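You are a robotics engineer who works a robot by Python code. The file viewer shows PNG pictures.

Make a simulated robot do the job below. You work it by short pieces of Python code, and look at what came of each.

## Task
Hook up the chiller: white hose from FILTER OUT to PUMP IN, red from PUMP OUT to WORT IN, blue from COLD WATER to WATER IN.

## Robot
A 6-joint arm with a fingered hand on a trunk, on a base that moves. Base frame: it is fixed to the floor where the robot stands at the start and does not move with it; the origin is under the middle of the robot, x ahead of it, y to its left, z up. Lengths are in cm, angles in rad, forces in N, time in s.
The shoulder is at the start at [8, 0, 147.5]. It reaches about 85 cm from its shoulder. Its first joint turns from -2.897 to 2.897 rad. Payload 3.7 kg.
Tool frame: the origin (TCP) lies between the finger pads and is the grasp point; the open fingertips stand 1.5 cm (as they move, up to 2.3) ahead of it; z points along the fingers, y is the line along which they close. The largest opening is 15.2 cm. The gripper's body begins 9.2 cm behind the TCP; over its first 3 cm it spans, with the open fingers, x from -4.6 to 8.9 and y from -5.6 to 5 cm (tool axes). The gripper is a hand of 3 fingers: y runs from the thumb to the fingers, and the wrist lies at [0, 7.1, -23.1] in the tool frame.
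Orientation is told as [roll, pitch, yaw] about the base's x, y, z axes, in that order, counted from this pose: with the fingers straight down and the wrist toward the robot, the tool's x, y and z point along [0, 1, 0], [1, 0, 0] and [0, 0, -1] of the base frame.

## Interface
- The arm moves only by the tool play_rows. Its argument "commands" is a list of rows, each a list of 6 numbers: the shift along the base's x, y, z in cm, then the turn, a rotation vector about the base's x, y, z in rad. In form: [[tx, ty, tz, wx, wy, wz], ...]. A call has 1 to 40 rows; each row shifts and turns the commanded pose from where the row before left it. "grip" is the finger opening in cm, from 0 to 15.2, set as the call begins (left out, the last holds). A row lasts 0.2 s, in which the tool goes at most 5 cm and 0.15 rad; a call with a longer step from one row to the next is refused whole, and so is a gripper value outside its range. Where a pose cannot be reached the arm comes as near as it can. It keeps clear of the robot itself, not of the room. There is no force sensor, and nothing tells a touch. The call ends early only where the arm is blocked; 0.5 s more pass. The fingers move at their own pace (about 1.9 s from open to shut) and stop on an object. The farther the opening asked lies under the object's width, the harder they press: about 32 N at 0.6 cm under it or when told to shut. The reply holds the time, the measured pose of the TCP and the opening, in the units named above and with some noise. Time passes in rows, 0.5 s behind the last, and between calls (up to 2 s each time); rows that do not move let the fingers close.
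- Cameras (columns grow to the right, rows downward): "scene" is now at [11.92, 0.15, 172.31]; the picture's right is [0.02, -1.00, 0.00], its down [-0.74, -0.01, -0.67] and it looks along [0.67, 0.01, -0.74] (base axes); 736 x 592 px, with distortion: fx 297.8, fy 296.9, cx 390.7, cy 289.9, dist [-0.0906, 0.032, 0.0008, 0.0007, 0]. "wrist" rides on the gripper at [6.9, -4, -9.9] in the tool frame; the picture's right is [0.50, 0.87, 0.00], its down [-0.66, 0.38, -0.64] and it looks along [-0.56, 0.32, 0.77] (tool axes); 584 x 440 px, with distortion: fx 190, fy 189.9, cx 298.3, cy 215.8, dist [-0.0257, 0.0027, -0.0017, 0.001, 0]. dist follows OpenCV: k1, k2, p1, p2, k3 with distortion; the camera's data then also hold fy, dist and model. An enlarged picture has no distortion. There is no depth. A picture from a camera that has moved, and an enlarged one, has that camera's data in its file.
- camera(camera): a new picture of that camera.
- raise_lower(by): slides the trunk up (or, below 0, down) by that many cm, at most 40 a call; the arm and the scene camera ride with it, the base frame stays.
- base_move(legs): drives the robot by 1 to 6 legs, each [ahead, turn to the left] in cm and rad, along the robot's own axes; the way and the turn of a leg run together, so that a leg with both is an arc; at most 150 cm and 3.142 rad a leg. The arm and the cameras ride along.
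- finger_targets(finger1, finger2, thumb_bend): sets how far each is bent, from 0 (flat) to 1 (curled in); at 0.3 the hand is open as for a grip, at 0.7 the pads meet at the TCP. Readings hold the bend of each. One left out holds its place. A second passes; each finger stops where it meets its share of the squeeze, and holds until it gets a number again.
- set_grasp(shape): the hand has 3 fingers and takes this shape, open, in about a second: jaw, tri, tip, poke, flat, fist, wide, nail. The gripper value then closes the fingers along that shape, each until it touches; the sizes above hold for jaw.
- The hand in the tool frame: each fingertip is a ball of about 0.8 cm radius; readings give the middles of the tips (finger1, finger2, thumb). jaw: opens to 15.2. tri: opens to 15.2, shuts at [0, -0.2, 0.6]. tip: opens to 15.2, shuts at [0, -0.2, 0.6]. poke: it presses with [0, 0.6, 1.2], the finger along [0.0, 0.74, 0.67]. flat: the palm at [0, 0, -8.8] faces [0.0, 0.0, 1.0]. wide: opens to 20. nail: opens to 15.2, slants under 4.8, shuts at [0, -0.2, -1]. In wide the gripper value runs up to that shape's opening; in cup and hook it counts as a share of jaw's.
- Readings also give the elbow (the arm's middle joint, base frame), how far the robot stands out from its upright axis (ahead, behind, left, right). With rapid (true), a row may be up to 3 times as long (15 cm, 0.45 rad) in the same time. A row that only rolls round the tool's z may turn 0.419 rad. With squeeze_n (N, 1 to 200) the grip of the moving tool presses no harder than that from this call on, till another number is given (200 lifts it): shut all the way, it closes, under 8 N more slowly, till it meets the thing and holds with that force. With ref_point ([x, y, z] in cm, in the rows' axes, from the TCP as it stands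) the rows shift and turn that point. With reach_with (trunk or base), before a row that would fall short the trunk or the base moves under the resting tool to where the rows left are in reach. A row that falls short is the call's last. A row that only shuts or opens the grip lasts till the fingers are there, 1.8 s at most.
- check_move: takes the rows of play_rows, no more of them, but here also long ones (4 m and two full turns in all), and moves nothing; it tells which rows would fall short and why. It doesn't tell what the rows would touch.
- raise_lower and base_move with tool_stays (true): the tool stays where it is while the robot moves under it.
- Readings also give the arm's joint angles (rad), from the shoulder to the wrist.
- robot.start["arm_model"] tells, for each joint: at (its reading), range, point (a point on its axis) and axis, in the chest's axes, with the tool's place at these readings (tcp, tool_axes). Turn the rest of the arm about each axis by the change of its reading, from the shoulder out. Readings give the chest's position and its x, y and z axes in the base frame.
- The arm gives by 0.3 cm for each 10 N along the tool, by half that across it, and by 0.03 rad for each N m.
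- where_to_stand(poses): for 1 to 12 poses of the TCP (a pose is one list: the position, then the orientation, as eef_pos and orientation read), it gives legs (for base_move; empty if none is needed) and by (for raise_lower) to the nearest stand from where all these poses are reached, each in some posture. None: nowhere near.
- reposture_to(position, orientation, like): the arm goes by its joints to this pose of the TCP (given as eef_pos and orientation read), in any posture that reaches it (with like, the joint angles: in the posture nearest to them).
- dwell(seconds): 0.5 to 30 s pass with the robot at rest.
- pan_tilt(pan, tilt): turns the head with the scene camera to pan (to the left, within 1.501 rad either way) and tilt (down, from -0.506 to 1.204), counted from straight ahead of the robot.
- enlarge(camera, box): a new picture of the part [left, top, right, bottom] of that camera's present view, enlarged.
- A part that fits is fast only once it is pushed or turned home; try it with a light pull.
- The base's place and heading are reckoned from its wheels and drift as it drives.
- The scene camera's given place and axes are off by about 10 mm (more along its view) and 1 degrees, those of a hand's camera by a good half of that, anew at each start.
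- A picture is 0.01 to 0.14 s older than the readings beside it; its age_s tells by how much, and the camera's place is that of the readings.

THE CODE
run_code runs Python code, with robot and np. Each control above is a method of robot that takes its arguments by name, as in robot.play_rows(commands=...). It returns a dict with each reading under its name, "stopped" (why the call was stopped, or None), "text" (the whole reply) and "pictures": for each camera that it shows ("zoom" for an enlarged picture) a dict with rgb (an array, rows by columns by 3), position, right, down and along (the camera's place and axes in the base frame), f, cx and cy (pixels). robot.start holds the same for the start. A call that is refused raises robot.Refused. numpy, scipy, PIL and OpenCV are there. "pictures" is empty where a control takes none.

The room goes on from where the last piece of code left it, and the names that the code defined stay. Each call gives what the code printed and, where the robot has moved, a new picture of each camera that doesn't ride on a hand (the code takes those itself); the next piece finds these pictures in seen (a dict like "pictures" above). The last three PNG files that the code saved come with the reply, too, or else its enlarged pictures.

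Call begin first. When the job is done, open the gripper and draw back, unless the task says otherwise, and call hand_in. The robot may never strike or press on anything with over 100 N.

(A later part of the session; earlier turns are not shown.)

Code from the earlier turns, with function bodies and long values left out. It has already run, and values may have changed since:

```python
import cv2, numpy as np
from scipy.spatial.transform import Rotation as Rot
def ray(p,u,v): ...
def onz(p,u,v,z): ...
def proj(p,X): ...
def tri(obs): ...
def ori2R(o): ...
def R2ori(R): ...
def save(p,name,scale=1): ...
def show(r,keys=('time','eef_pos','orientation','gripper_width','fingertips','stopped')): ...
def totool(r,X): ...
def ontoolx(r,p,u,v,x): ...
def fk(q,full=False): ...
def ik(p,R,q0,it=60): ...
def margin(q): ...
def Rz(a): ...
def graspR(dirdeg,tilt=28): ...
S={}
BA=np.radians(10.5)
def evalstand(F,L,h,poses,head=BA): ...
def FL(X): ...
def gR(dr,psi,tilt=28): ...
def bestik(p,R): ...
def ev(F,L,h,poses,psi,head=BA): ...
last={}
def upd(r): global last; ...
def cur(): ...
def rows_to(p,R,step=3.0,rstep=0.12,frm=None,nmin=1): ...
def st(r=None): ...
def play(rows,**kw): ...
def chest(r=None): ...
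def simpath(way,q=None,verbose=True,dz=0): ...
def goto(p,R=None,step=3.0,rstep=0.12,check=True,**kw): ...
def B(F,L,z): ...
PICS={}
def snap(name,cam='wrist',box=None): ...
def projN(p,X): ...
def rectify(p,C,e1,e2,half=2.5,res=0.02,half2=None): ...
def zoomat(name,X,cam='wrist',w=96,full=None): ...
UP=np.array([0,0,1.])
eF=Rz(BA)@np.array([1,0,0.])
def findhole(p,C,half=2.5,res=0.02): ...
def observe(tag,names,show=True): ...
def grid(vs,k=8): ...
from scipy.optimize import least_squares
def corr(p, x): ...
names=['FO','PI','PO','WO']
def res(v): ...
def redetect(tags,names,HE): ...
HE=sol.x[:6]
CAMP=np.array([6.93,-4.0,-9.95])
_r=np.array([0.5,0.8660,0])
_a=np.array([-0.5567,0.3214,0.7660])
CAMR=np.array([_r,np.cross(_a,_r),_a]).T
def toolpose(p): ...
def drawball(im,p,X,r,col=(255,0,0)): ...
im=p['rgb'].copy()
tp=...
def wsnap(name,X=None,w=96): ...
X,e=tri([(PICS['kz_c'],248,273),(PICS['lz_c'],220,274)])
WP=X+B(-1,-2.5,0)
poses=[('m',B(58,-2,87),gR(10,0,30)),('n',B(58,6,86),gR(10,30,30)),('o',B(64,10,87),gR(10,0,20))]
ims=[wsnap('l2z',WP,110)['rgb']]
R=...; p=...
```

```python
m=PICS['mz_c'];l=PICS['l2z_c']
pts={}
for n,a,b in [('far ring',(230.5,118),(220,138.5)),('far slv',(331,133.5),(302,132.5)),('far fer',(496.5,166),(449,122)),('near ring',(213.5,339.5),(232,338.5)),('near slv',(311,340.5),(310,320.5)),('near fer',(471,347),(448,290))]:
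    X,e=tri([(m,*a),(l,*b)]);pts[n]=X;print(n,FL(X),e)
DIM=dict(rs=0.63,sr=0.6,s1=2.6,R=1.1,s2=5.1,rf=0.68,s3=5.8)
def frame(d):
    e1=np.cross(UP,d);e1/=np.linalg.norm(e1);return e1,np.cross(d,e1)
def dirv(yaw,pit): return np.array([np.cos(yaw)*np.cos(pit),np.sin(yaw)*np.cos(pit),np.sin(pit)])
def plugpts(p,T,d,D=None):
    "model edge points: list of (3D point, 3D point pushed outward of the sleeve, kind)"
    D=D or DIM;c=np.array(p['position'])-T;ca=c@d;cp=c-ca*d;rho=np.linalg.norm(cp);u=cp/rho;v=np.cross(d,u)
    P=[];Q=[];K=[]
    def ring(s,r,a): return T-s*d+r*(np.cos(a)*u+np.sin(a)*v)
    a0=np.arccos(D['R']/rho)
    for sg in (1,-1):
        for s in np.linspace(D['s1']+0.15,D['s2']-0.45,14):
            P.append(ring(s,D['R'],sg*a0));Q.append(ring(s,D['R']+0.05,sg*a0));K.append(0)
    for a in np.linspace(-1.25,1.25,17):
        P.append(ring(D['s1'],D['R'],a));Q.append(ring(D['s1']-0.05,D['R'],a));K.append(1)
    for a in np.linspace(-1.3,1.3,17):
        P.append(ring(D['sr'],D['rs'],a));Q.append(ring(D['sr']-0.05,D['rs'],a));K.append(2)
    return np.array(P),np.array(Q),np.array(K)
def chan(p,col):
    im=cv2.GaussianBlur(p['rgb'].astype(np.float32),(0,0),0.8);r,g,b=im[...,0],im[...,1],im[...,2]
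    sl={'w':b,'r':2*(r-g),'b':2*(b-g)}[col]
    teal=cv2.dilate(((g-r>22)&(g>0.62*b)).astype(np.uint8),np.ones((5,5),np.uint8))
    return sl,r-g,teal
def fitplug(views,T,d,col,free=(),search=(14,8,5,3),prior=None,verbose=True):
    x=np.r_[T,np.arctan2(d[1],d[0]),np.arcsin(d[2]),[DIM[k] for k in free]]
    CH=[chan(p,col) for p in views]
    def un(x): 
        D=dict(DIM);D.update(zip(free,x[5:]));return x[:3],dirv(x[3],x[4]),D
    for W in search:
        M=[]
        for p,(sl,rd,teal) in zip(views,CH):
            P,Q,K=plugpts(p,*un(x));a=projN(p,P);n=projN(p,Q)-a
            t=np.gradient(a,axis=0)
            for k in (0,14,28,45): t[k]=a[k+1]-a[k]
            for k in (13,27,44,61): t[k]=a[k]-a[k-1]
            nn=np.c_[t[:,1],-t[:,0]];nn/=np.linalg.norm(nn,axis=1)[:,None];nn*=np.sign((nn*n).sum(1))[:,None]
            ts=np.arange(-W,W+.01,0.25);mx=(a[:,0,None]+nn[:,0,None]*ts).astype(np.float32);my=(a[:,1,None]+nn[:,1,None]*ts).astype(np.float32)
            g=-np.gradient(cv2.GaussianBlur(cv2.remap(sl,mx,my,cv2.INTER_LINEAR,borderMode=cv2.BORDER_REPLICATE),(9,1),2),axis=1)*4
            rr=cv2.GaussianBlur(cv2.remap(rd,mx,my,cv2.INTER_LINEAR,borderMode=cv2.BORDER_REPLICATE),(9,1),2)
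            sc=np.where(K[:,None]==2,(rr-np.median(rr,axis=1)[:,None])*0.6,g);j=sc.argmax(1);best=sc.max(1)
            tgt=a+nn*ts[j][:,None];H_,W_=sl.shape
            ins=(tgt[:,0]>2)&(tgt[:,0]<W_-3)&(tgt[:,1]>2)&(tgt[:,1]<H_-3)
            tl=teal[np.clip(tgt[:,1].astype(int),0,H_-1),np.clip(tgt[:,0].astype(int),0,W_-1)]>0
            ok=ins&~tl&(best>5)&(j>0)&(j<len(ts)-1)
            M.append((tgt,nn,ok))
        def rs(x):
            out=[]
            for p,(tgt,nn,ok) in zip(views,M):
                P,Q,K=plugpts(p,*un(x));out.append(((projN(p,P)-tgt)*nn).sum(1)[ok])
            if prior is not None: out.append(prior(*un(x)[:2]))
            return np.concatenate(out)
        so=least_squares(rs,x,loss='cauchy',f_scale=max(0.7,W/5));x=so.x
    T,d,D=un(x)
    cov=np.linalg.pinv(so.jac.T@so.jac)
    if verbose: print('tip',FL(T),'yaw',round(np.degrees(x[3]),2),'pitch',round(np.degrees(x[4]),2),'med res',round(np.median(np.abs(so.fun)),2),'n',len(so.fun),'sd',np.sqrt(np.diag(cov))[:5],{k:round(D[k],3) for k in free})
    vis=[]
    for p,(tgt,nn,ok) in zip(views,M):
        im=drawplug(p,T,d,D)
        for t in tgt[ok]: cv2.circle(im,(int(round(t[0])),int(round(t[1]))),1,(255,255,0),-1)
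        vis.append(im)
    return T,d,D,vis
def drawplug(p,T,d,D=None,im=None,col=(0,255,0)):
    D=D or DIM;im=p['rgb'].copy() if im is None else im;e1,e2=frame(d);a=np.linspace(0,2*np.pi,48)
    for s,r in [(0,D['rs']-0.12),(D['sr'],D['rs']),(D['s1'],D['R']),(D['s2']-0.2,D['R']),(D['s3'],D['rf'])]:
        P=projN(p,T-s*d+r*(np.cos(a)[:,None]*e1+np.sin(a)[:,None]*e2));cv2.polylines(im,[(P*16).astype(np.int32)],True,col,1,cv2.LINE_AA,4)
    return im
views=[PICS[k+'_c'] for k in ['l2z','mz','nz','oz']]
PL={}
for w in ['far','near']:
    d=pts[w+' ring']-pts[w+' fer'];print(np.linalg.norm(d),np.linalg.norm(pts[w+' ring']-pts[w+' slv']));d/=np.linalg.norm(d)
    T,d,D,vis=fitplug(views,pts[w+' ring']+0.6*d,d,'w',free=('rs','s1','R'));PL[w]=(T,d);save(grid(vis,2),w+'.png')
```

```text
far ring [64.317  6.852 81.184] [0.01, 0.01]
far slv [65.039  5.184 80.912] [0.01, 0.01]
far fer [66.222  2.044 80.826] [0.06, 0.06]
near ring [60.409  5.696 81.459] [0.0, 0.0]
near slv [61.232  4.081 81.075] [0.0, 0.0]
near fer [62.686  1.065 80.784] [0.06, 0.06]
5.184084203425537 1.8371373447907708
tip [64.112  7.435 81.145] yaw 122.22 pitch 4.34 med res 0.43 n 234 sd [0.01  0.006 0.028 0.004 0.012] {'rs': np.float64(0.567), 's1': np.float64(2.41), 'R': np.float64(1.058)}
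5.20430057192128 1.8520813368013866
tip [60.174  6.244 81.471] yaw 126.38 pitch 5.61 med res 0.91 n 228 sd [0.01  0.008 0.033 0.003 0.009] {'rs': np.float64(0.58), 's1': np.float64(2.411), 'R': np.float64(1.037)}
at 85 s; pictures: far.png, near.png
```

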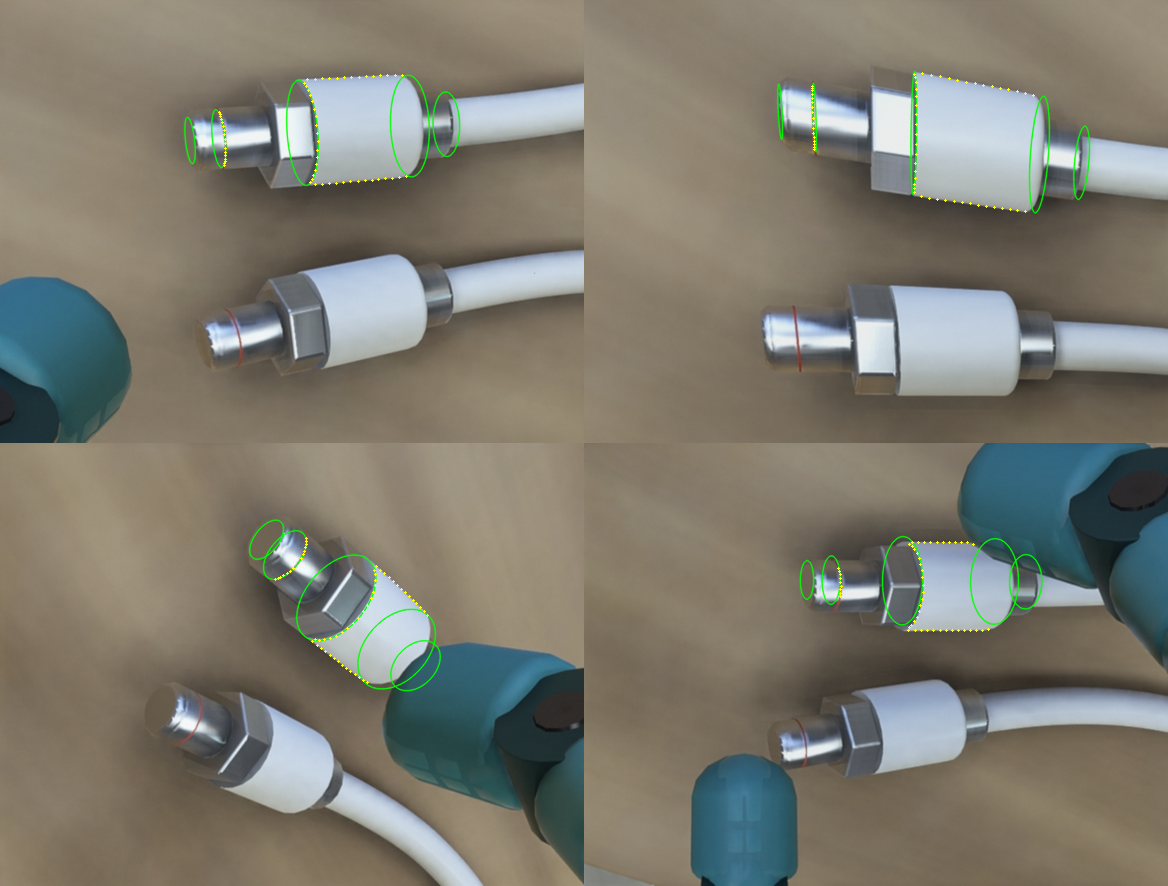

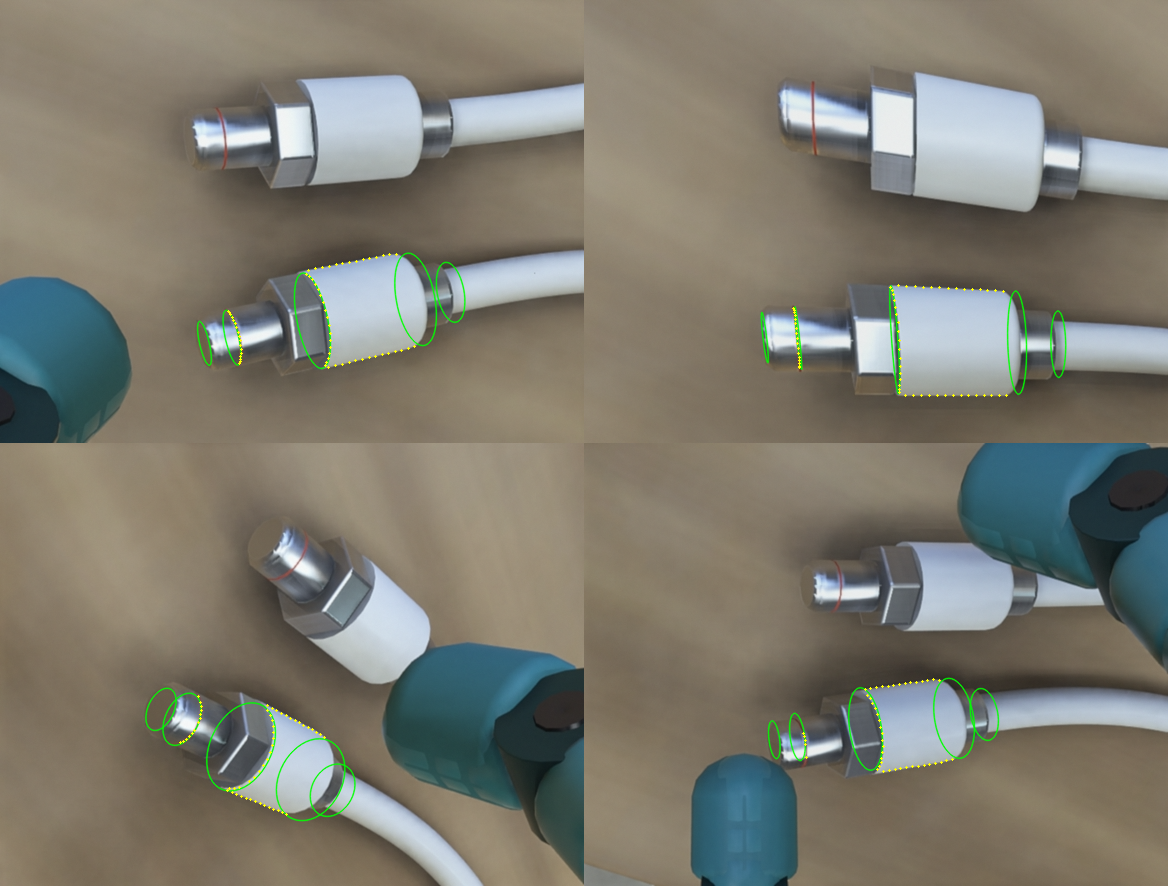

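```python
DIM.update(rs=0.585,sr=0.6,s1=2.41,R=1.05,s2=5.0,rf=0.65,s3=5.7)
TZ=79.8
def tcp_for(T,dirdeg,psi=60,tilt=25,sg=3.75,lat=1.25):
    "TCP pose for a level plug with tip T held at sg behind its tip"
    R=gR(dirdeg,psi,tilt);G=graspR(dirdeg,tilt);d=dirv(np.radians(dirdeg),0)
    side=1 if psi in (60,180,-60) else -1   # +1: single finger on the right (G's +y)
    C=np.array(T)-sg*d
    return C-G[:,2]*0.62-side*G[:,1]*lat,R
def standpath(F,L,way,head=BA,q0=None,verbose=True):
    out=[];q=q0;prev=None
    for (p,R,h) in way:
        b=B(F,L,h);pr=Rz(-head)@(p-b);Rr=Rz(-head)@R
        if prev is None:
            q=bestik(pr,Rr)
            if q is None: return -9
            m=margin(q);ok=True
        else:
            m=9;ok=True;pp,RR=prev
            for row in rows_to(pr,Rr,step=5,rstep=0.2,frm=prev):
                pp=pp+row[:3];RR=Rot.from_rotvec(row[3:]).as_matrix()@RR;q,o=ik(pp,RR,q,it=20);ok&=o;m=min(m,margin(q))
        prev=(pr,Rr);out.append(m if ok else -9)
        if verbose: print('    ',FL(p),h,q,round(m,2),ok)
    return min(out)
Tn,dn=PL['near']
for F,L,h in [(24,30,136),(24,34,136),(25,32,134),(25,32,138)]:
    print(F,L,h)
    standpath(F,L,[(*tcp_for(Tn+[0,0,6],126,tilt=30),h),(*tcp_for(Tn,126,tilt=30),h),(*tcp_for(Tn+[0,0,4],126,tilt=30),h),(*tcp_for(B(74,22,85),80),h),(*tcp_for(B(80,38,85),40),h),(*tcp_for(S['FO']-3*eF,10.5),h),(*tcp_for(S['FO']+1.7*eF,10.5),h),(*tcp_for(S['PI']-3*eF,10.5),h),(*tcp_for(S['PO']+1.7*eF,10.5),h)])
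```

```text
24 30 136
     [60.793  2.041 88.008] 136 [ 0.746  0.553  0.     1.236 -0.352 -1.803 -2.407] 0.2 True
     [60.793  2.041 82.008] 136 [ 0.746  0.56   0.     0.996 -0.342 -1.583 -2.328] 0.31 True
     [60.793  2.041 86.008] 136 [ 0.746  0.549  0.     1.166 -0.347 -1.734 -2.382] 0.27 True
     [71.424 18.68  85.562] 136 [ 0.38   0.454  0.     1.332 -0.22  -2.105 -1.226] -0.1 True
     [75.893 37.112 85.562] 136 [-0.047  0.378  0.     1.457  0.246 -2.14   0.082] -0.2 True
     [84.534 50.238 85.853] 136 [-0.333  0.711  0.     0.876  0.372 -1.651  0.799] -0.05 True
     [89.234 50.238 85.853] 136 [-0.305  0.862  0.     0.599  0.356 -1.542  0.732] 0.47 False
     [84.188 30.161 85.92 ] 136 [ 0.07   0.583  0.     1.12   0.331 -1.9    0.455] 0.11 True
     [88.742 22.171 85.976] 136 [ 0.213  0.871  0.     0.555  0.281 -1.679  0.23 ] 0.18 True
24 34 136
     [60.793  2.041 88.008] 136 [ 0.805  0.656  0.     1.045 -0.346 -1.701 -2.432] 0.31 True
     [60.793  2.041 82.008] 136 [ 0.805  0.695  0.     0.741 -0.345 -1.451 -2.342] 0.42 True
     [60.793  2.041 86.008] 136 [ 0.805  0.66   0.     0.962 -0.343 -1.627 -2.405] 0.38 True
     [71.424 18.68  85.562] 136 [ 0.461  0.509  0.     1.238 -0.242 -2.048 -1.304] -0.04 True
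     [75.893 37.112 85.562] 136 [ 0.048  0.378  0.     1.457  0.212 -2.161 -0.025] -0.19 True
     [84.534 50.238 85.853] 136 [-0.257  0.658  0.     0.977  0.369 -1.724  0.746] -0.08 True
     [89.234 50.238 85.853] 136 [-0.235  1.001  0.     0.264  0.369 -1.386  0.593] 0.23 True
     [84.188 30.161 85.92 ] 136 [ 0.152  0.6    0.     1.089  0.313 -1.913  0.368] 0.09 True
     [88.742 22.171 85.976] 136 [ 0.284  1.031  0.     0.202  0.261 -1.51   0.112] 0.17 False
25 32 134
     [60.793  2.041 88.008] 134 [ 0.791  0.583  0.     1.257 -0.356 -1.836 -2.468] 0.17 True
     [60.793  2.041 82.008] 134 [ 0.791  0.578  0.     1.039 -0.343 -1.626 -2.391] 0.27 True
     [60.793  2.041 86.008] 134 [ 0.791  0.576  0.     1.194 -0.35  -1.77  -2.443] 0.24 True
     [71.424 18.68  85.562] 134 [ 0.43   0.458  0.     1.402 -0.248 -2.165 -1.303] -0.16 True
     [75.893 37.112 85.562] 134 [ 0.001  0.357  0.     1.567  0.245 -2.237  0.054] -0.28 True
     [84.534 50.238 85.853] 134 [-0.301  0.639  0.     1.088  0.379 -1.794  0.822] -0.15 True
     [89.234 50.238 85.853] 134 [-0.275  0.861  0.     0.65   0.367 -1.601  0.718] 0.41 True
     [84.188 30.161 85.92 ] 134 [ 0.114  0.557  0.     1.242  0.336 -2.006  0.445] 0.0 True
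     [88.742 22.171 85.976] 134 [ 0.254  0.807  0.     0.765  0.278 -1.831  0.232] 0.06 True
25 32 138
     [60.793  2.041 88.008] 138 [ 0.791  0.574  0.     1.122 -0.346 -1.701 -2.417] 0.31 True
     [60.793  2.041 82.008] 138 [ 0.791  0.61   0.     0.826 -0.345 -1.456 -2.329] 0.42 True
     [60.793  2.041 86.008] 138 [ 0.791  0.578  0.     1.039 -0.343 -1.626 -2.391] 0.38 True
     [71.424 18.68  85.562] 138 [ 0.43   0.447  0.     1.269 -0.228 -2.025 -1.263] -0.02 True
     [75.893 37.112 85.562] 138 [ 0.001  0.339  0.     1.442  0.222 -2.098  0.014] -0.14 True
     [84.534 50.238 85.853] 138 [-0.301  0.649  0.     0.919  0.37  -1.645  0.763] -0.01 True
     [89.234 50.238 85.853] 138 [-0.275  1.023  0.     0.14   0.379 -1.277  0.592] 0.1 False
     [84.188 30.161 85.92 ] 138 [ 0.114  1.295  0.    -0.626  0.381 -0.934  0.066] -0.66 True
     [88.742 22.171 85.976] 138 [ 0.254  1.064  0.     0.035  0.274 -1.374  0.103] -0.44 True
at 85 s; pictures: none, as the robot has not moved
```

```python
for F,L,h in [(24,26,136),(24,30,136),(24,28,140),(22,26,138)]:
    print(F,L,h);k=dict(psi=0)
    standpath(F,L,[(*tcp_for(Tn+[0,0,5],126,tilt=30,**k),h),(*tcp_for(Tn,126,tilt=30,**k),h),(*tcp_for(Tn+[0,0,4],126,tilt=30,**k),h),(*tcp_for(B(66,6,85),90,**k),h),(*tcp_for(B(74,15,85),55,**k),h),(*tcp_for(B(80,38,85),25,**k),h),(*tcp_for(S['FO']-3*eF,10.5,**k),h),(*tcp_for(S['FO']+1.7*eF,10.5,**k),h),(*tcp_for(S['PI']-3*eF,10.5,**k),h),(*tcp_for(S['PO']+1.7*eF,10.5,**k),h)])
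```

```text
24 26 136
     [63.05   3.117 87.008] 136 [ 0.619  0.793  0.     0.619 -0.461 -2.134 -1.36 ] -0.13 True
     [63.05   3.117 82.008] 136 [ 0.619  0.722  0.     0.619 -0.42  -2.067 -1.306] -0.06 False
     [63.05   3.117 86.008] 136 [ 0.619  0.822  0.     0.52  -0.443 -2.07  -1.324] -0.06 True
     [66.498  1.827 85.562] 136 [ 0.723  0.909  0.     0.352 -0.06  -2.062 -0.707] -0.05 False
     [72.015 11.296 85.562] 136 [ 0.61   0.521  0.     1.118  0.588 -2.238  0.25 ] -0.27 True
     [76.429 35.785 85.562] 136 [-0.014  0.21   0.     1.611  0.777 -1.586  1.28 ] -0.17 True
     [84.534 47.738 85.853] 136 [-0.33   0.479  0.     1.203  0.593 -1.121  1.633] 0.58 True
     [89.234 47.738 85.853] 136 [-0.3    0.659  0.     0.876  0.654 -1.02   1.508] 0.84 True
     [84.188 27.661 85.92 ] 136 [ 0.127  0.396  0.     1.344  0.752 -1.451  1.303] 0.56 True
     [88.742 19.671 85.976] 136 [ 0.278  0.62   0.     0.955  0.794 -1.438  1.078] 0.55 True
24 30 136
24 28 140
22 26 138
at 85 s; pictures: none, as the robot has not moved
```

```python
for F,L,h in [(25,34,136),(25,36,136)]:
    print(F,L,h)
    standpath(F,L,[(*tcp_for(Tn+[0,0,6],126,tilt=30),h),(*tcp_for(Tn,126,tilt=30),h),(*tcp_for(Tn+[0,0,4],126,tilt=30),h),(*tcp_for(B(74,18,85),80,tilt=45),h),(*tcp_for(B(82,36,85),45,tilt=45),h),(*tcp_for(S['FO']-4*eF,10.5,tilt=35),h),(*tcp_for(S['FO']-2*eF,10.5),h),(*tcp_for(S['FO']+1.7*eF,10.5),h),(*tcp_for(S['PI']-2*eF,10.5),h),(*tcp_for(S['PI']+1.7*eF,10.5),h)])
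print(FL(np.r_[last['robot x, y, heading'][:2],0]),last['chest position'])
sp=seen['scene']
for uv in [(264,442),(621,450)]: print(FL(onz(sp,*uv,79.8)))
for uv in [(318,330),(374,329),(399,329),(459,330)]: print(FL(onz(sp,*uv,85.3)))
```

```text
25 34 136
     [60.793  2.041 88.008] 136 [ 0.819  0.629  0.     1.096 -0.347 -1.719 -2.454] 0.29 True
     [60.793  2.041 82.008] 136 [ 0.819  0.657  0.     0.814 -0.344 -1.479 -2.368] 0.4 True
     [60.793  2.041 86.008] 136 [ 0.819  0.631  0.     1.017 -0.344 -1.646 -2.428] 0.36 True
     [71.362 14.515 85.438] 136 [ 0.706  0.643  0.     0.882  0.031 -1.885 -1.524] 0.12 True
     [77.84  34.658 85.438] 136 [ 0.24   0.248  0.     1.543  0.352 -1.92  -0.351] -0.0 True
     [83.441 50.238 85.799] 136 [-0.292  0.441  0.     1.321  0.32  -1.676  0.76 ] 0.13 True
     [85.534 50.238 85.853] 136 [-0.257  0.658  0.     0.978  0.369 -1.724  0.746] 0.28 True
     [89.234 50.238 85.853] 136 [-0.239  0.858  0.     0.578  0.363 -1.544  0.658] 0.46 True
     [85.188 30.161 85.92 ] 136 [ 0.152  0.6    0.     1.089  0.313 -1.913  0.368] 0.09 True
     [88.888 30.161 85.92 ] 136 [ 0.142  0.766  0.     0.769  0.303 -1.763  0.331] 0.24 True
25 36 136
     [60.793  2.041 88.008] 136 [ 0.846  0.689  0.     0.982 -0.344 -1.659 -2.461] 0.35 True
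     [60.793  2.041 82.008] 136 [ 0.846  0.745  0.     0.641 -0.349 -1.39  -2.364] 0.47 True
     [60.793  2.041 86.008] 136 [ 0.846  0.696  0.     0.893 -0.343 -1.582 -2.433] 0.43 True
     [71.362 14.515 85.438] 136 [ 0.736  0.711  0.     0.749  0.02  -1.822 -1.557] 0.19 True
     [77.84  34.658 85.438] 136 [ 0.29   0.263  0.     1.52   0.345 -1.93  -0.403] 0.0 True
     [83.441 50.238 85.799] 136 [-0.248  0.424  0.     1.35   0.324 -1.701  0.722] 0.12 True
     [85.534 50.238 85.853] 136 [-0.218  0.638  0.     1.015  0.367 -1.755  0.716] 0.25 True
     [89.234 50.238 85.853] 136 [-0.203  0.824  0.     0.648  0.359 -1.591  0.637] 0.42 True
     [85.188 30.161 85.92 ] 136 [ 0.193  0.613  0.     1.064  0.303 -1.914  0.324] 0.09 True
     [88.888 30.161 85.92 ] 136 [ 0.179  0.784  0.     0.732  0.293 -1.756  0.288] 0.25 True
[19.915 22.508  0.   ] [15.54, 25.58, 145.39]
[53.66  59.792 79.8  ]
[ 53.888 -42.416  79.8  ]
[89.293 49.607 85.3  ]
[90.385 30.301 85.3  ]
[90.654 21.702 85.3  ]
[90.805  1.029 85.3  ]
at 85 s; pictures: none, as the robot has not moved
```

```python
def drive(F,L,head=BA):
    tgt=B(F,L,0);x,y,h=last['robot x, y, heading']
    a=np.arctan2(tgt[1]-y,tgt[0]-x);d=np.hypot(tgt[1]-y,tgt[0]-x)
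    wr=lambda t:(t+np.pi)%(2*np.pi)-np.pi
    return a,d,wr(a-h),wr(head-a)
goto(B(64,20,97),gR(10.5,0,35));st()
a,d,t1,t2=drive(24.3,35);print(a,d,t1,t2)
r=upd(robot.base_move(legs=[[0,float(t1)],[float(d),0],[0,float(t2)]]));st();print(r['robot x, y, heading'],FL(r['chest position']))
```

```text
t 87.0 pos [59.37, 31.44, 97.14] ori [0.61, 0.002, -1.385] q [0.412, -0.133, 0.0, 2.023, 0.869, -1.621, 1.117] stopped None
1.4164898678604523 13.23955260436153 1.216489867860452 -1.2332302964010478
t 94.5 pos [61.74, 42.51, 96.97] ori [0.615, -0.001, -1.432] q [0.414, -0.134, 0.0, 2.025, 0.871, -1.62, 1.112] stopped None
[17.69, 38.66, 0.151] [ 24.54   35.004 145.54 ]
at 94 s; pictures: scene
```

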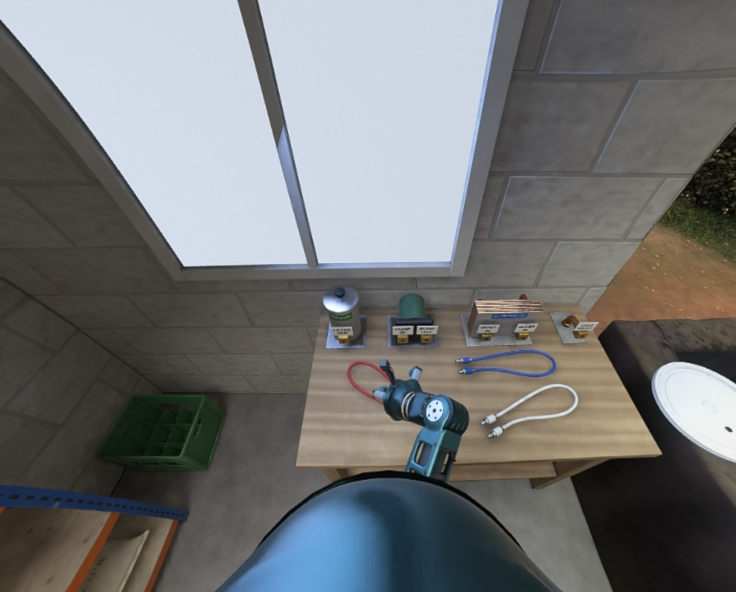

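```python
goto(B(73,30,96),gR(10.5,0,40))
upd(robot.raise_lower(by=-9,tool_stays=True));st()
def survey(poses,names,half=2.2):
    O={n:[] for n in names};vs=[]
    for i,(p,R) in enumerate(poses):
        if p is not None: goto(p,R);upd(robot.dwell(seconds=0.5))
        full=corr(snap('_f'),HE)
        for n in names:
            z=zoomat('_z',S[n],full=full)
            if z is None: continue
            pc=corr(z,HE)
            if abs((S[n]-pc['position'])@eF)/np.linalg.norm(S[n]-pc['position'])<0.35: continue
            X,R_,sc,e,vis=findhole(pc,S[n],half=half)
            if 0.62<R_<0.8 and e<0.02 and sc>8:
                O[n].append((pc,*projN(pc,X)));print(i,n,FL(X-S[n]),round(R_,3),round(e,3))
                vis=cv2.resize(vis,(150,150));cv2.putText(vis,str(i)+n,(2,12),0,0.45,(255,255,255),1);vs.append(vis)
    if vs: save(grid(vs),'h.png')
    return O
def refit(O):
    c=np.mean([S[n] for n in O],axis=0)
    def tf(x,X): return Rz(x[3])@(X-c)+c+x[:3]
    def rs(x):
        out=[]
        for n in O:
            for p,u,v in O[n]:
                o,d=ray(p,u,v);w=tf(x,S[n])-o;out+=list(w-d*(w@d))
        return np.r_[np.array(out)/0.05,x[3]/0.03]
    so=least_squares(rs,np.zeros(4),loss='soft_l1');print('shift',FL(so.x[:3]),so.x[3],np.linalg.norm(so.fun[:-1].reshape(-1,3),axis=1)*0.05)
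    return (lambda X: tf(so.x,X)),so.x[3]
O=survey([(B(78,44,92),gR(10.5,30,45)),(B(78,30,93),gR(10.5,20,45)),(B(77,19,92),gR(10.5,30,45)),(B(75,36,98),gR(10.5,30,55))],names)
tf,dy=refit(O)
for n in names:
    if len(O[n])>1: X,e=tri(O[n]);print(n,FL(X),e,FL(tf(S[n])))
```

```text
t 97.2 pos [66.32, 42.76, 96.31] ori [0.699, 0.001, -1.388] q [0.4, 0.026, 0.0, 2.124, 0.93, -1.742, 1.25] stopped None
0 FO [ 0.     0.19  -0.013] 0.718 0.002
0 PI [-0.     0.243 -0.008] 0.73 0.01
0 PO [-0.     0.23  -0.025] 0.733 0.011
1 PI [-0.     0.279 -0.08 ] 0.726 0.006
2 PI [0.    0.211 0.004] 0.716 0.004
2 PO [ 0.     0.204 -0.009] 0.719 0.009
2 WO [-0.     0.253  0.045] 0.736 0.014
3 FO [-0.     0.083 -0.134] 0.721 0.002
3 PI [-0.     0.056 -0.177] 0.73 0.01
3 PO [ 0.     0.008 -0.213] 0.735 0.006
shift [ 0.002  0.183 -0.046] 0.0012849759910119058 [0.045 0.119 0.04  0.102 0.05  0.114 0.017 0.026 0.14  0.046]
FO [91.797 49.121 84.973] [0.05, 0.05] [91.517 49.172 85.245]
PI [91.164 29.132 85.33 ] [0.05, 0.08, 0.05, 0.12] [91.197 29.094 85.312]
PO [91.018 21.104 85.369] [0.05, 0.06, 0.11] [91.06  21.104 85.368]
at 105 s; pictures: scene, h.png
```

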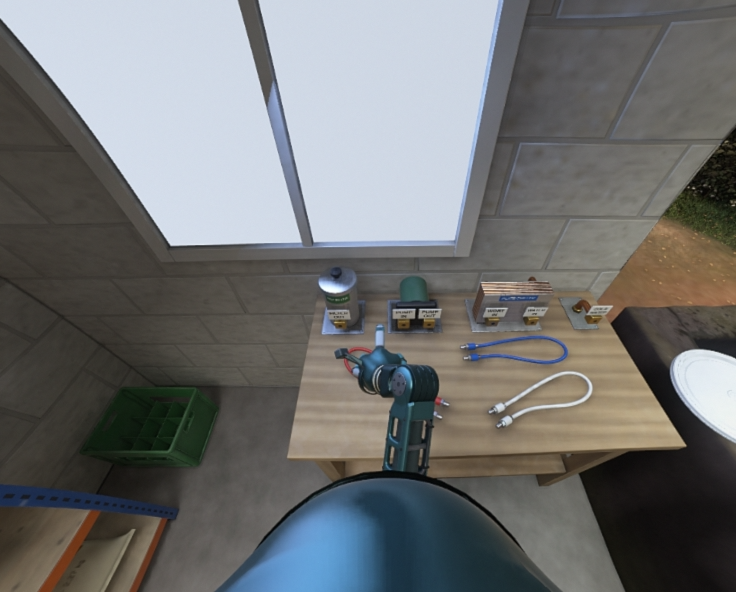

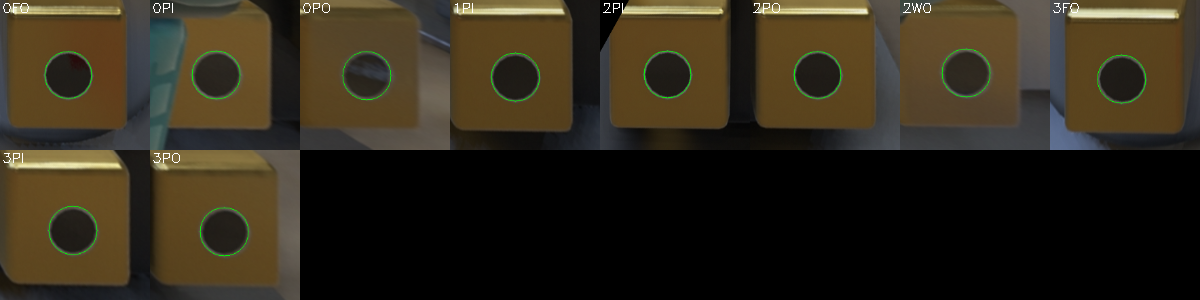

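```python
for n in S: S[n]=tf(S[n])
for k in PL: PL[k]=(tf(PL[k][0]),PL[k][1])
AXD=9.6
r=upd(robot.finger_targets(finger1=0.68,finger2=0.55,thumb_bend=0.68));r=upd(robot.dwell(seconds=1));print(r['bend'],r['fingertips'])
Tn,dn=PL['near']
way=[tcp_for(B(81,30,89),45,tilt=50),tcp_for(B(74,16,87),80,tilt=45),tcp_for(Tn+[0,0,5],126,tilt=30)]
simpath(way)
```

```text
[0.68, 0.55, 0.68] [[0.95, 0.59, 0.62], [-3.26, 1.86, 0.66], [0.02, -1.22, 0.57]]
   [70.3 42.2 89.4] [ 0.417  0.284  0.     1.582  0.407 -2.009 -0.524] minmargin -0.01 sing 1.76 True
   [67.9 25.3 87.4] [ 0.709  0.748  0.     0.738  0.019 -1.847 -1.559] minmargin -0.05 sing 1.85 True
   [59.4 13.2 87. ] [ 0.789  0.668  0.     0.967 -0.344 -1.634 -2.422] minmargin 0.19 sing 1.63 True
at 108 s; pictures: scene
```

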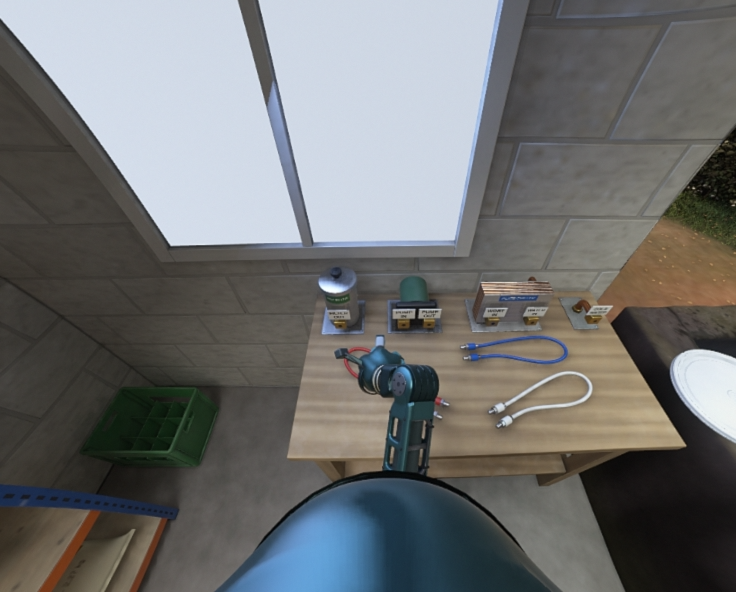

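```python
def world(q):
    c,Rc=chest();p,R=fk(q);return c+Rc@p,Rc@R
def qnow(): 
    c,Rc=chest();p,R=cur();q,ok=ik(Rc.T@(p-c),Rc.T@R,np.array(last['joint angles'],float));return q
def qfor(p,R,q0=None):
    c,Rc=chest();q,ok=ik(Rc.T@(p-c),Rc.T@R,qnow() if q0 is None else q0,it=100)
    assert ok and margin(q)>0.02,(q,ok,margin(q));return q
def jrows(qs,step=2.5,rstep=0.1,verbose=True):
    q0=qnow();rows=[];pp,RR=world(q0);log=[]
    for q1 in qs:
        n=2
        while True:
            P=[world(q0+(q1-q0)*k/n) for k in range(n+1)]
            rw=[np.r_[b[0]-a[0],Rot.from_matrix(b[1]@a[1].T).as_rotvec()] for a,b in zip(P,P[1:])]
            if max(np.linalg.norm(r[:3]) for r in rw)<step and max(np.linalg.norm(r[3:]) for r in rw)<rstep: break
            n+=1
        rows+=[list(map(float,r)) for r in rw];log+=P[1:];q0=q1
    if verbose:
        for p,R in log[::max(1,len(log)//8)]+log[-1:]:
            tips=[FL(p+R@np.array(f)) for f in last['fingertips']]
            print('   tcp',np.round(FL(p),1),'min tip z',round(min(t[2] for t in tips),1),'max F',round(max(t[0] for t in tips),1),'cam',np.round(FL(p+R@np.array([8,-4.9,-10])),1))
    return rows
q1=qfor(*tcp_for(Tn+[0,0,5],126,tilt=30),q0=np.array([0.789,0.668,0,0.967,-0.344,-1.634,-2.422]))
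rows=jrows([q1]);print(len(rows));print(robot.check_move(commands=rows[:40])['text'])
```

```text
tcp [76.2 34.7 97.7] min tip z 96.0 max F 77.3 cam [ 70.   43.4 106.4]
   tcp [79.2 31.1 97.2] min tip z 96.1 max F 80.3 cam [ 71.3  40.5 103.3]
   tcp [81.4 27.9 96.3] min tip z 95.1 max F 82.3 cam [ 71.9  37.  100.1]
   tcp [82.6 24.8 95. ] min tip z 93.7 max F 84.0 cam [71.7 32.8 97.1]
   tcp [82.9 21.8 93.3] min tip z 92.0 max F 84.8 cam [70.6 27.9 94.4]
   tcp [82.  18.8 91.4] min tip z 90.0 max F 84.6 cam [68.8 22.5 92.4]
   tcp [79.9 15.8 89.3] min tip z 88.0 max F 83.1 cam [66.3 16.8 91.3]
   tcp [76.6 12.6 87.5] min tip z 86.3 max F 80.2 cam [63.5 10.8 91.2]
   tcp [72.1  9.2 86.4] min tip z 85.2 max F 75.9 cam [60.4  4.8 91.9]
   tcp [66.8  5.7 86.1] min tip z 85.1 max F 70.4 cam [57.4 -1.  93.5]
   tcp [60.8  2.2 87. ] min tip z 85.9 max F 64.1 cam [54.6 -6.6 95.5]
   tcp [60.8  2.2 87. ] min tip z 85.9 max F 64.1 cam [54.6 -6.6 95.5]
31
every row is in reach
fingertips at the last pose, as now bent (base frame): [[58.2, 13.9, 87.1], [62.1, 15.7, 86.6], [59.2, 12.4, 86.1]]
at 108 s; pictures: scene
```

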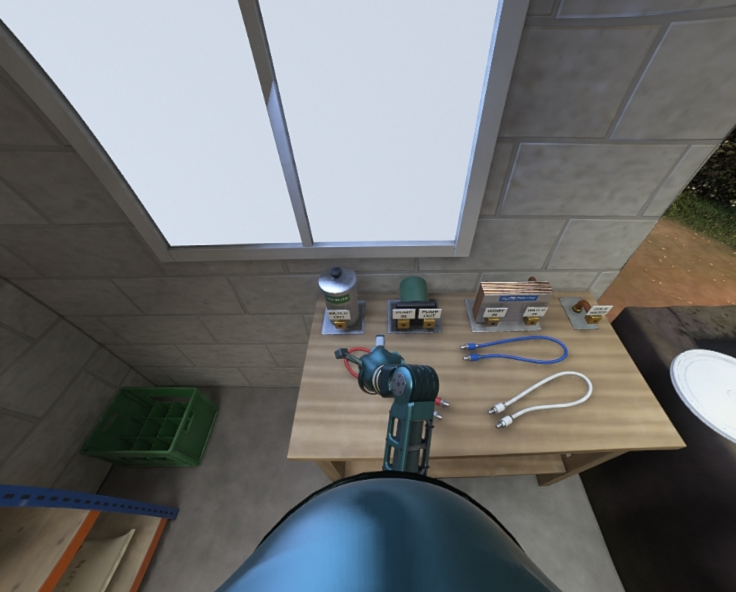

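```python
play(rows);upd(robot.dwell(seconds=0.5));st()
f=wsnap('hv');z=wsnap('hvz',Tn-3*dn,130)
T,d,D,vis=fitplug([z],*PL['near'],'w')
save(np.hstack([f['rgb'][:440],vis[0][:440]]),'w.png',1.3)
print(FL(Tn))
```

```text
t 114.8 pos [59.25, 13.29, 87.08] ori [0.282, -0.455, 1.612] q [0.794, 0.66, 0.0, 0.986, -0.342, -1.648, -2.433] stopped None
tip [60.169  6.401 81.62 ] yaw 126.69 pitch 9.69 med res 0.03 n 33 sd [0.034 0.152 0.15  0.018 0.025] {}
[60.199  6.387 81.425]
at 115 s; pictures: scene, w.png
```

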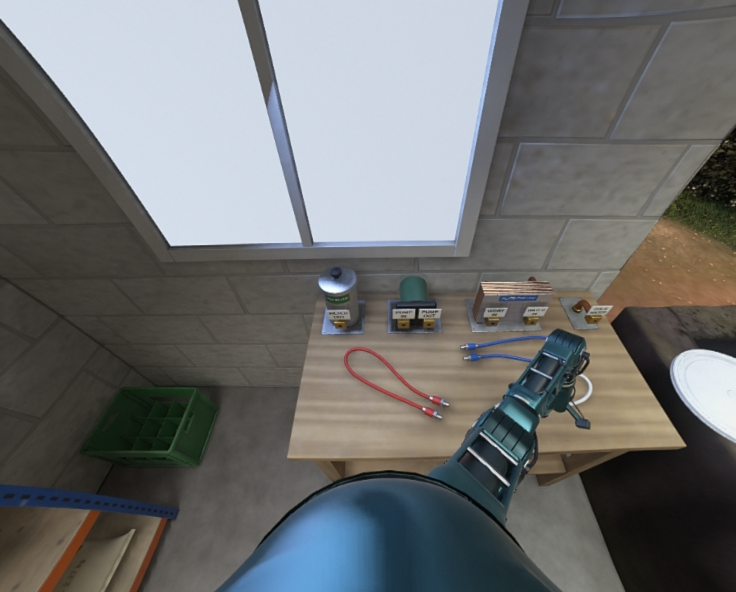

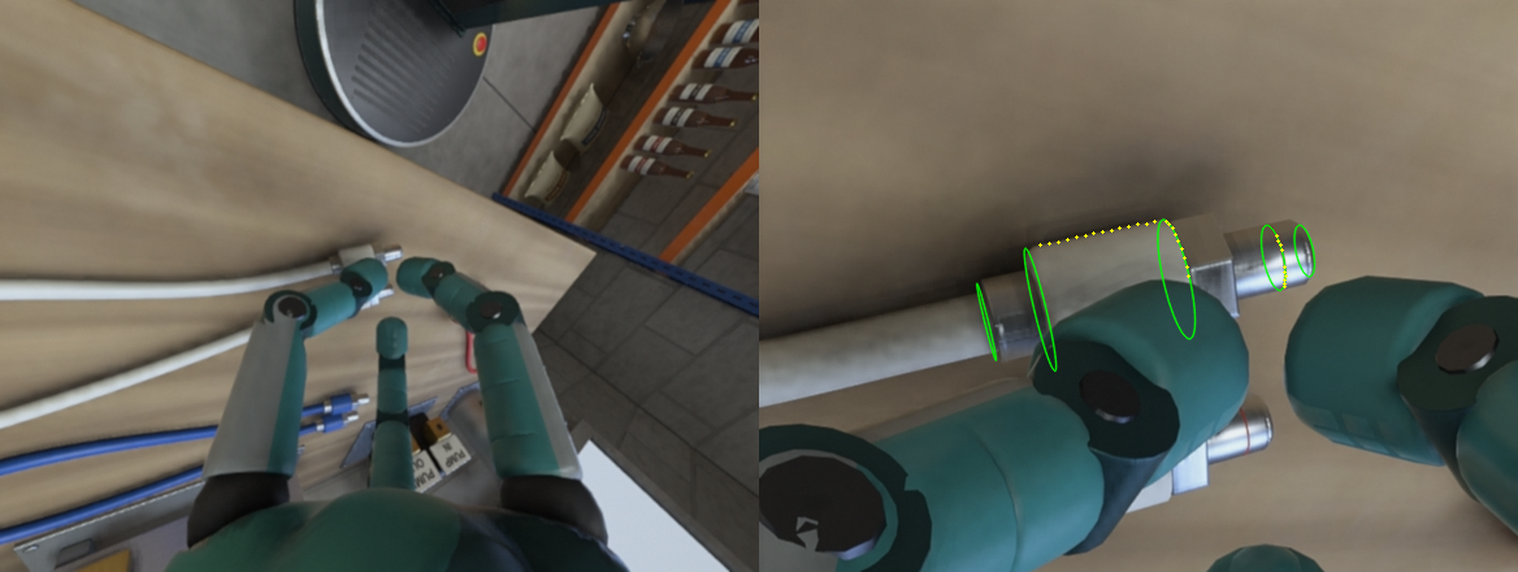

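```python
z=wsnap('t',Tn+[0,0,5]-2*dn,130)
tp,R=z['tool'];im=z['rgb'].copy()
for tilt,col in ((25,(0,255,0)),(35,(255,255,0))):
    p0,Rg=tcp_for(np.zeros(3),0,tilt=tilt)
    Tt=Rg.T@(-p0);dt=Rg.T@np.array([1,0,0.])
    drawplug(z,tp+R@Tt,R@dt,im=im,col=col)
save(im,'w.png',1.4)
```

```text
at 115 s; pictures: w.png
```

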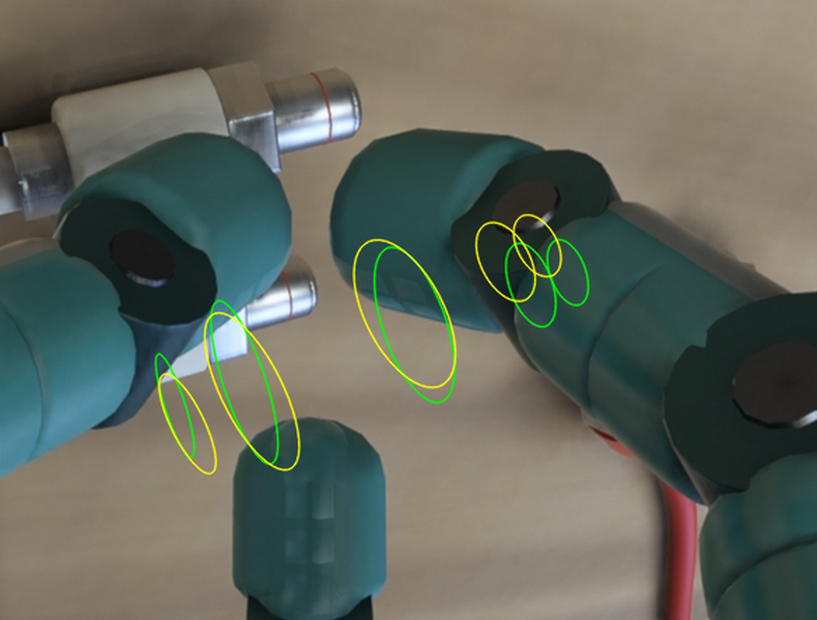

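```python
def grasp_pose(T,d,psi,tilt=30,sg=3.75,lat=1.87,zc=None):
    dr=np.degrees(np.arctan2(d[1],d[0]));G=graspR(dr,tilt);side=1 if psi in (60,180,-60) else -1
    C=T-sg*d
    if zc is not None: C=np.r_[C[:2],zc]
    return C-G[:,2]*0.62-side*G[:,1]*lat,gR(dr,psi,tilt)
def sync():
    "tool pose from the wrist camera's pose (steadier than eef_pos)"
    return toolpose(snap('_f'))
def go(p,R=None,step=1.5,rstep=0.08,wait=0.5):
    frm=sync();rows=rows_to(p,R,step,rstep,frm=frm)
    c=robot.check_move(commands=rows[:40]);w=c.get('would fall short')
    if w and str(w).startswith('row'): print('CHECK:',c['text']); raise RuntimeError('short')
    play(rows)
    if wait: upd(robot.dwell(seconds=wait))
    tp,RR=sync();print('at',FL(tp),'err',FL(tp-p),np.degrees(FL(Rot.from_matrix(RR@(frm[1] if R is None else R).T).as_rotvec())),last['stopped'])
pg,Rg=grasp_pose(Tn,dn,60,zc=81.2)
go(pg+[0,0,2.5],Rg);go(pg+[0,0,2.5],Rg)
z=wsnap('t',Tn-3*dn,130);i1=drawplug(z,*PL['far'],im=drawplug(z,Tn,dn))
go(pg+[0,0,1.0],Rg,step=0.5)
z=wsnap('t',Tn-3*dn,130);i2=drawplug(z,*PL['far'],im=drawplug(z,Tn,dn))
save(np.hstack([i1,i2]),'w.png',1.3);print(last['fingertips'])
```

```text
at [60.432  1.941 84.153] err [ 0.151  0.007 -0.084] [-0.159  0.089 -0.218] None
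at [60.311  2.139 84.37 ] err [0.03  0.205 0.133] [-0.118  0.075  0.215] None
at [60.335  1.785 82.871] err [ 0.054 -0.149  0.134] [-0.008 -0.33   0.203] None
[[0.95, 0.59, 0.62], [-3.26, 1.86, 0.66], [0.02, -1.22, 0.57]]
at 119 s; pictures: scene, w.png
```

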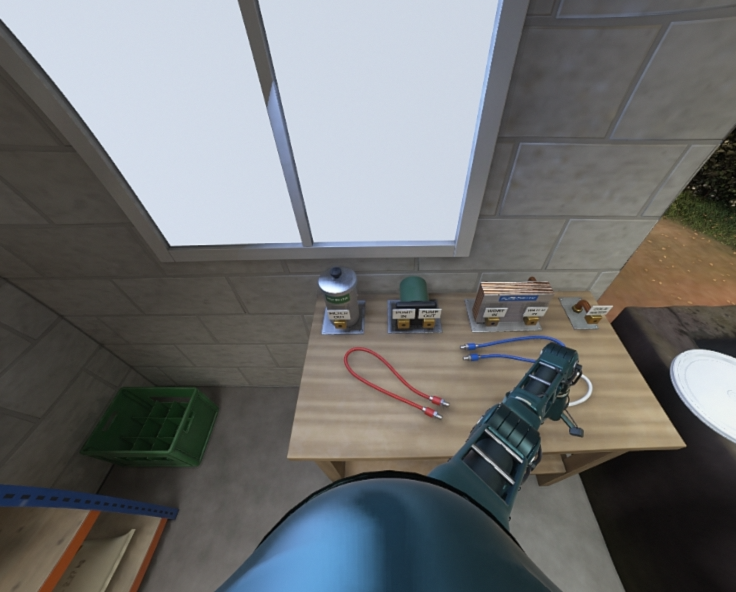

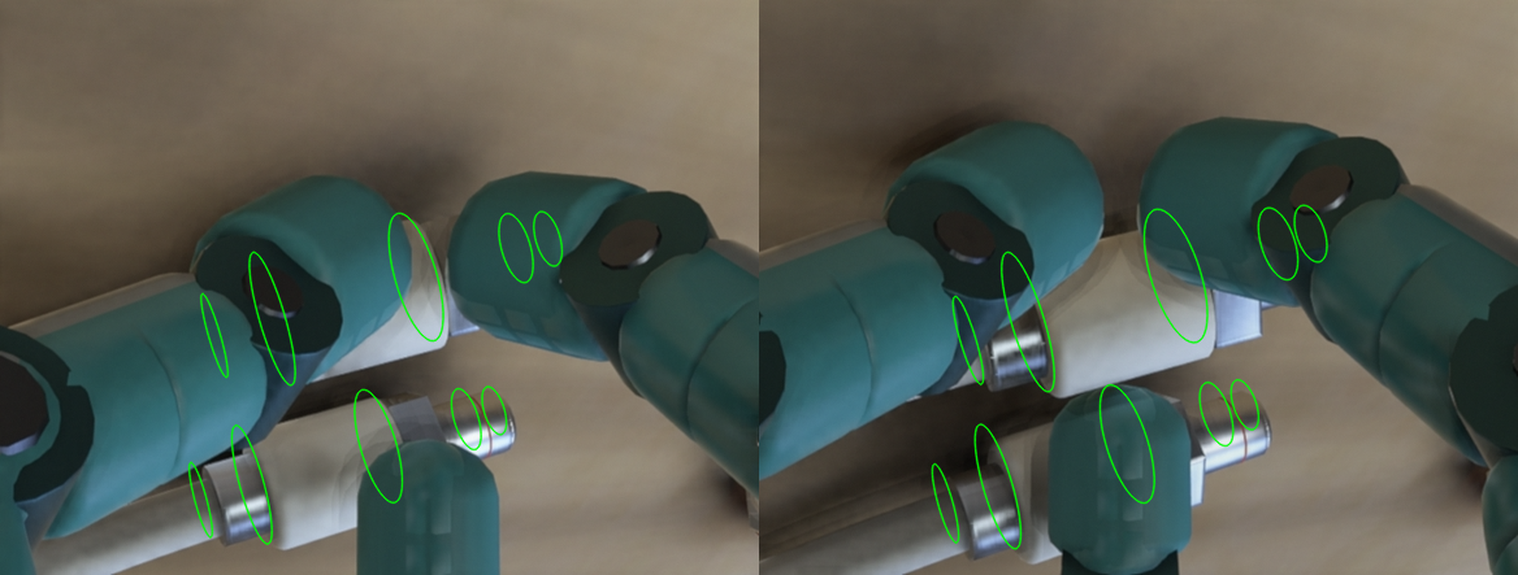

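```python
def rel(dp,w=(0,0,0),n=None,wait=0.5,**kw):
    dp=np.array(dp,float);w=np.array(w,float)
    n=n or int(max(1,np.ceil(np.linalg.norm(dp)/0.6),np.ceil(np.linalg.norm(w)/0.06)))
    play([list(map(float,np.r_[dp,w]/n))]*n,**kw)
    if wait: upd(robot.dwell(seconds=wait))
rel(np.array([0,0,-1.05])+0.15*dn*[1,1,0],n=4);st();print(last['fingertips'])
i1=wsnap('t',Tn-3*dn,130)['rgb']
r=upd(robot.finger_targets(finger2=0.66));r=upd(robot.dwell(seconds=1));print(r['bend'],r['fingertips'],r['eef_pos'])
i2=wsnap('t',Tn-3*dn,130)['rgb']
save(np.hstack([i1,i2]),'w.png',1.3)
```

```text
t 120.5 pos [58.97, 12.67, 82.05] ori [0.273, -0.444, 1.628] q [0.805, 0.702, 0.0, 0.712, -0.346, -1.408, -2.372] stopped None
[[0.95, 0.59, 0.62], [-3.25, 2.01, 0.65], [0.05, -1.06, 0.68]]
[0.67, 0.61, 0.67] [[1.22, 0.71, 0.64], [-2.09, 1.19, 0.95], [0.01, -1.19, 0.49]] [59.04, 12.58, 82.03]
at 123 s; pictures: scene, w.png
```

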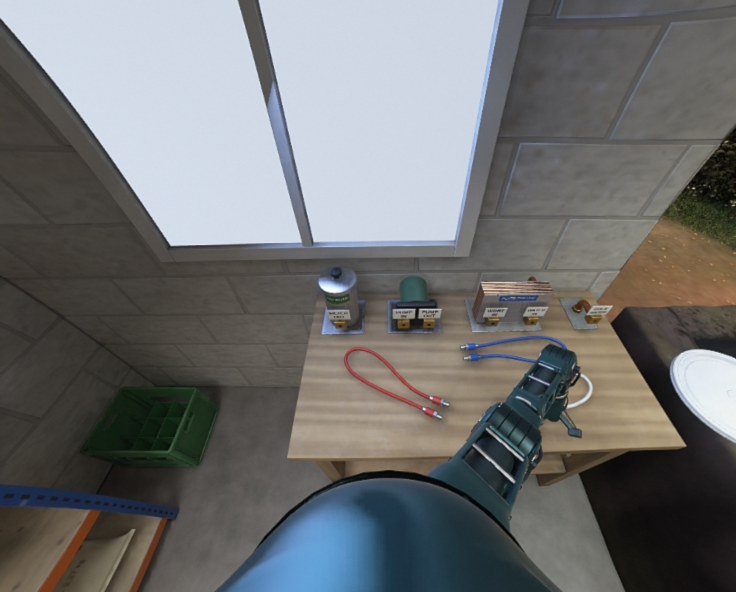

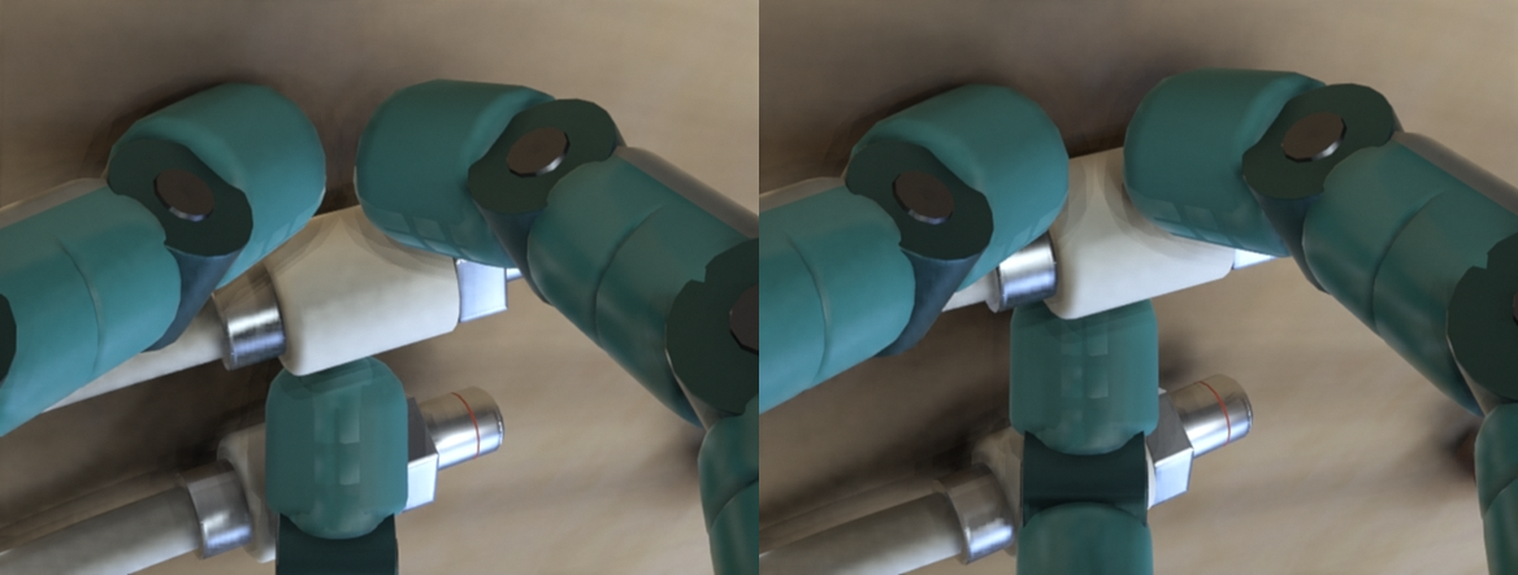

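```python
z0=wsnap('g0',Tn-3*dn,110)
rel([0,0,3],n=6);st();print(last['fingertips'])
tp,R=sync()
z=wsnap('g1',Tn-3*dn+[0,0,3],110)
lft=np.cross(UP,dn)
T,d,D,vis=fitplug([z0],Tn+0.9*lft+0.2*dn,dn,'w',search=(20,12,8,4),prior=lambda T,d:np.r_[(d-dn)/0.05,(T[2]-Tn[2])/0.2])
save(np.hstack([vis[0],z['rgb']]),'w.png',1.3)
```

```text
t 125.2 pos [58.77, 12.77, 84.6] ori [0.276, -0.448, 1.626] q [0.803, 0.661, 0.0, 0.887, -0.34, -1.541, -2.417] stopped None
[[1.08, 0.66, 0.48], [-2.11, 1.25, 0.88], [0.05, -0.88, 0.44]]
tip [59.042  6.167 81.507] yaw 124.92 pitch 7.53 med res 0.09 n 22 sd [0.116 0.123 0.14  0.044 0.038] {}
at 125 s; pictures: scene, w.png
```

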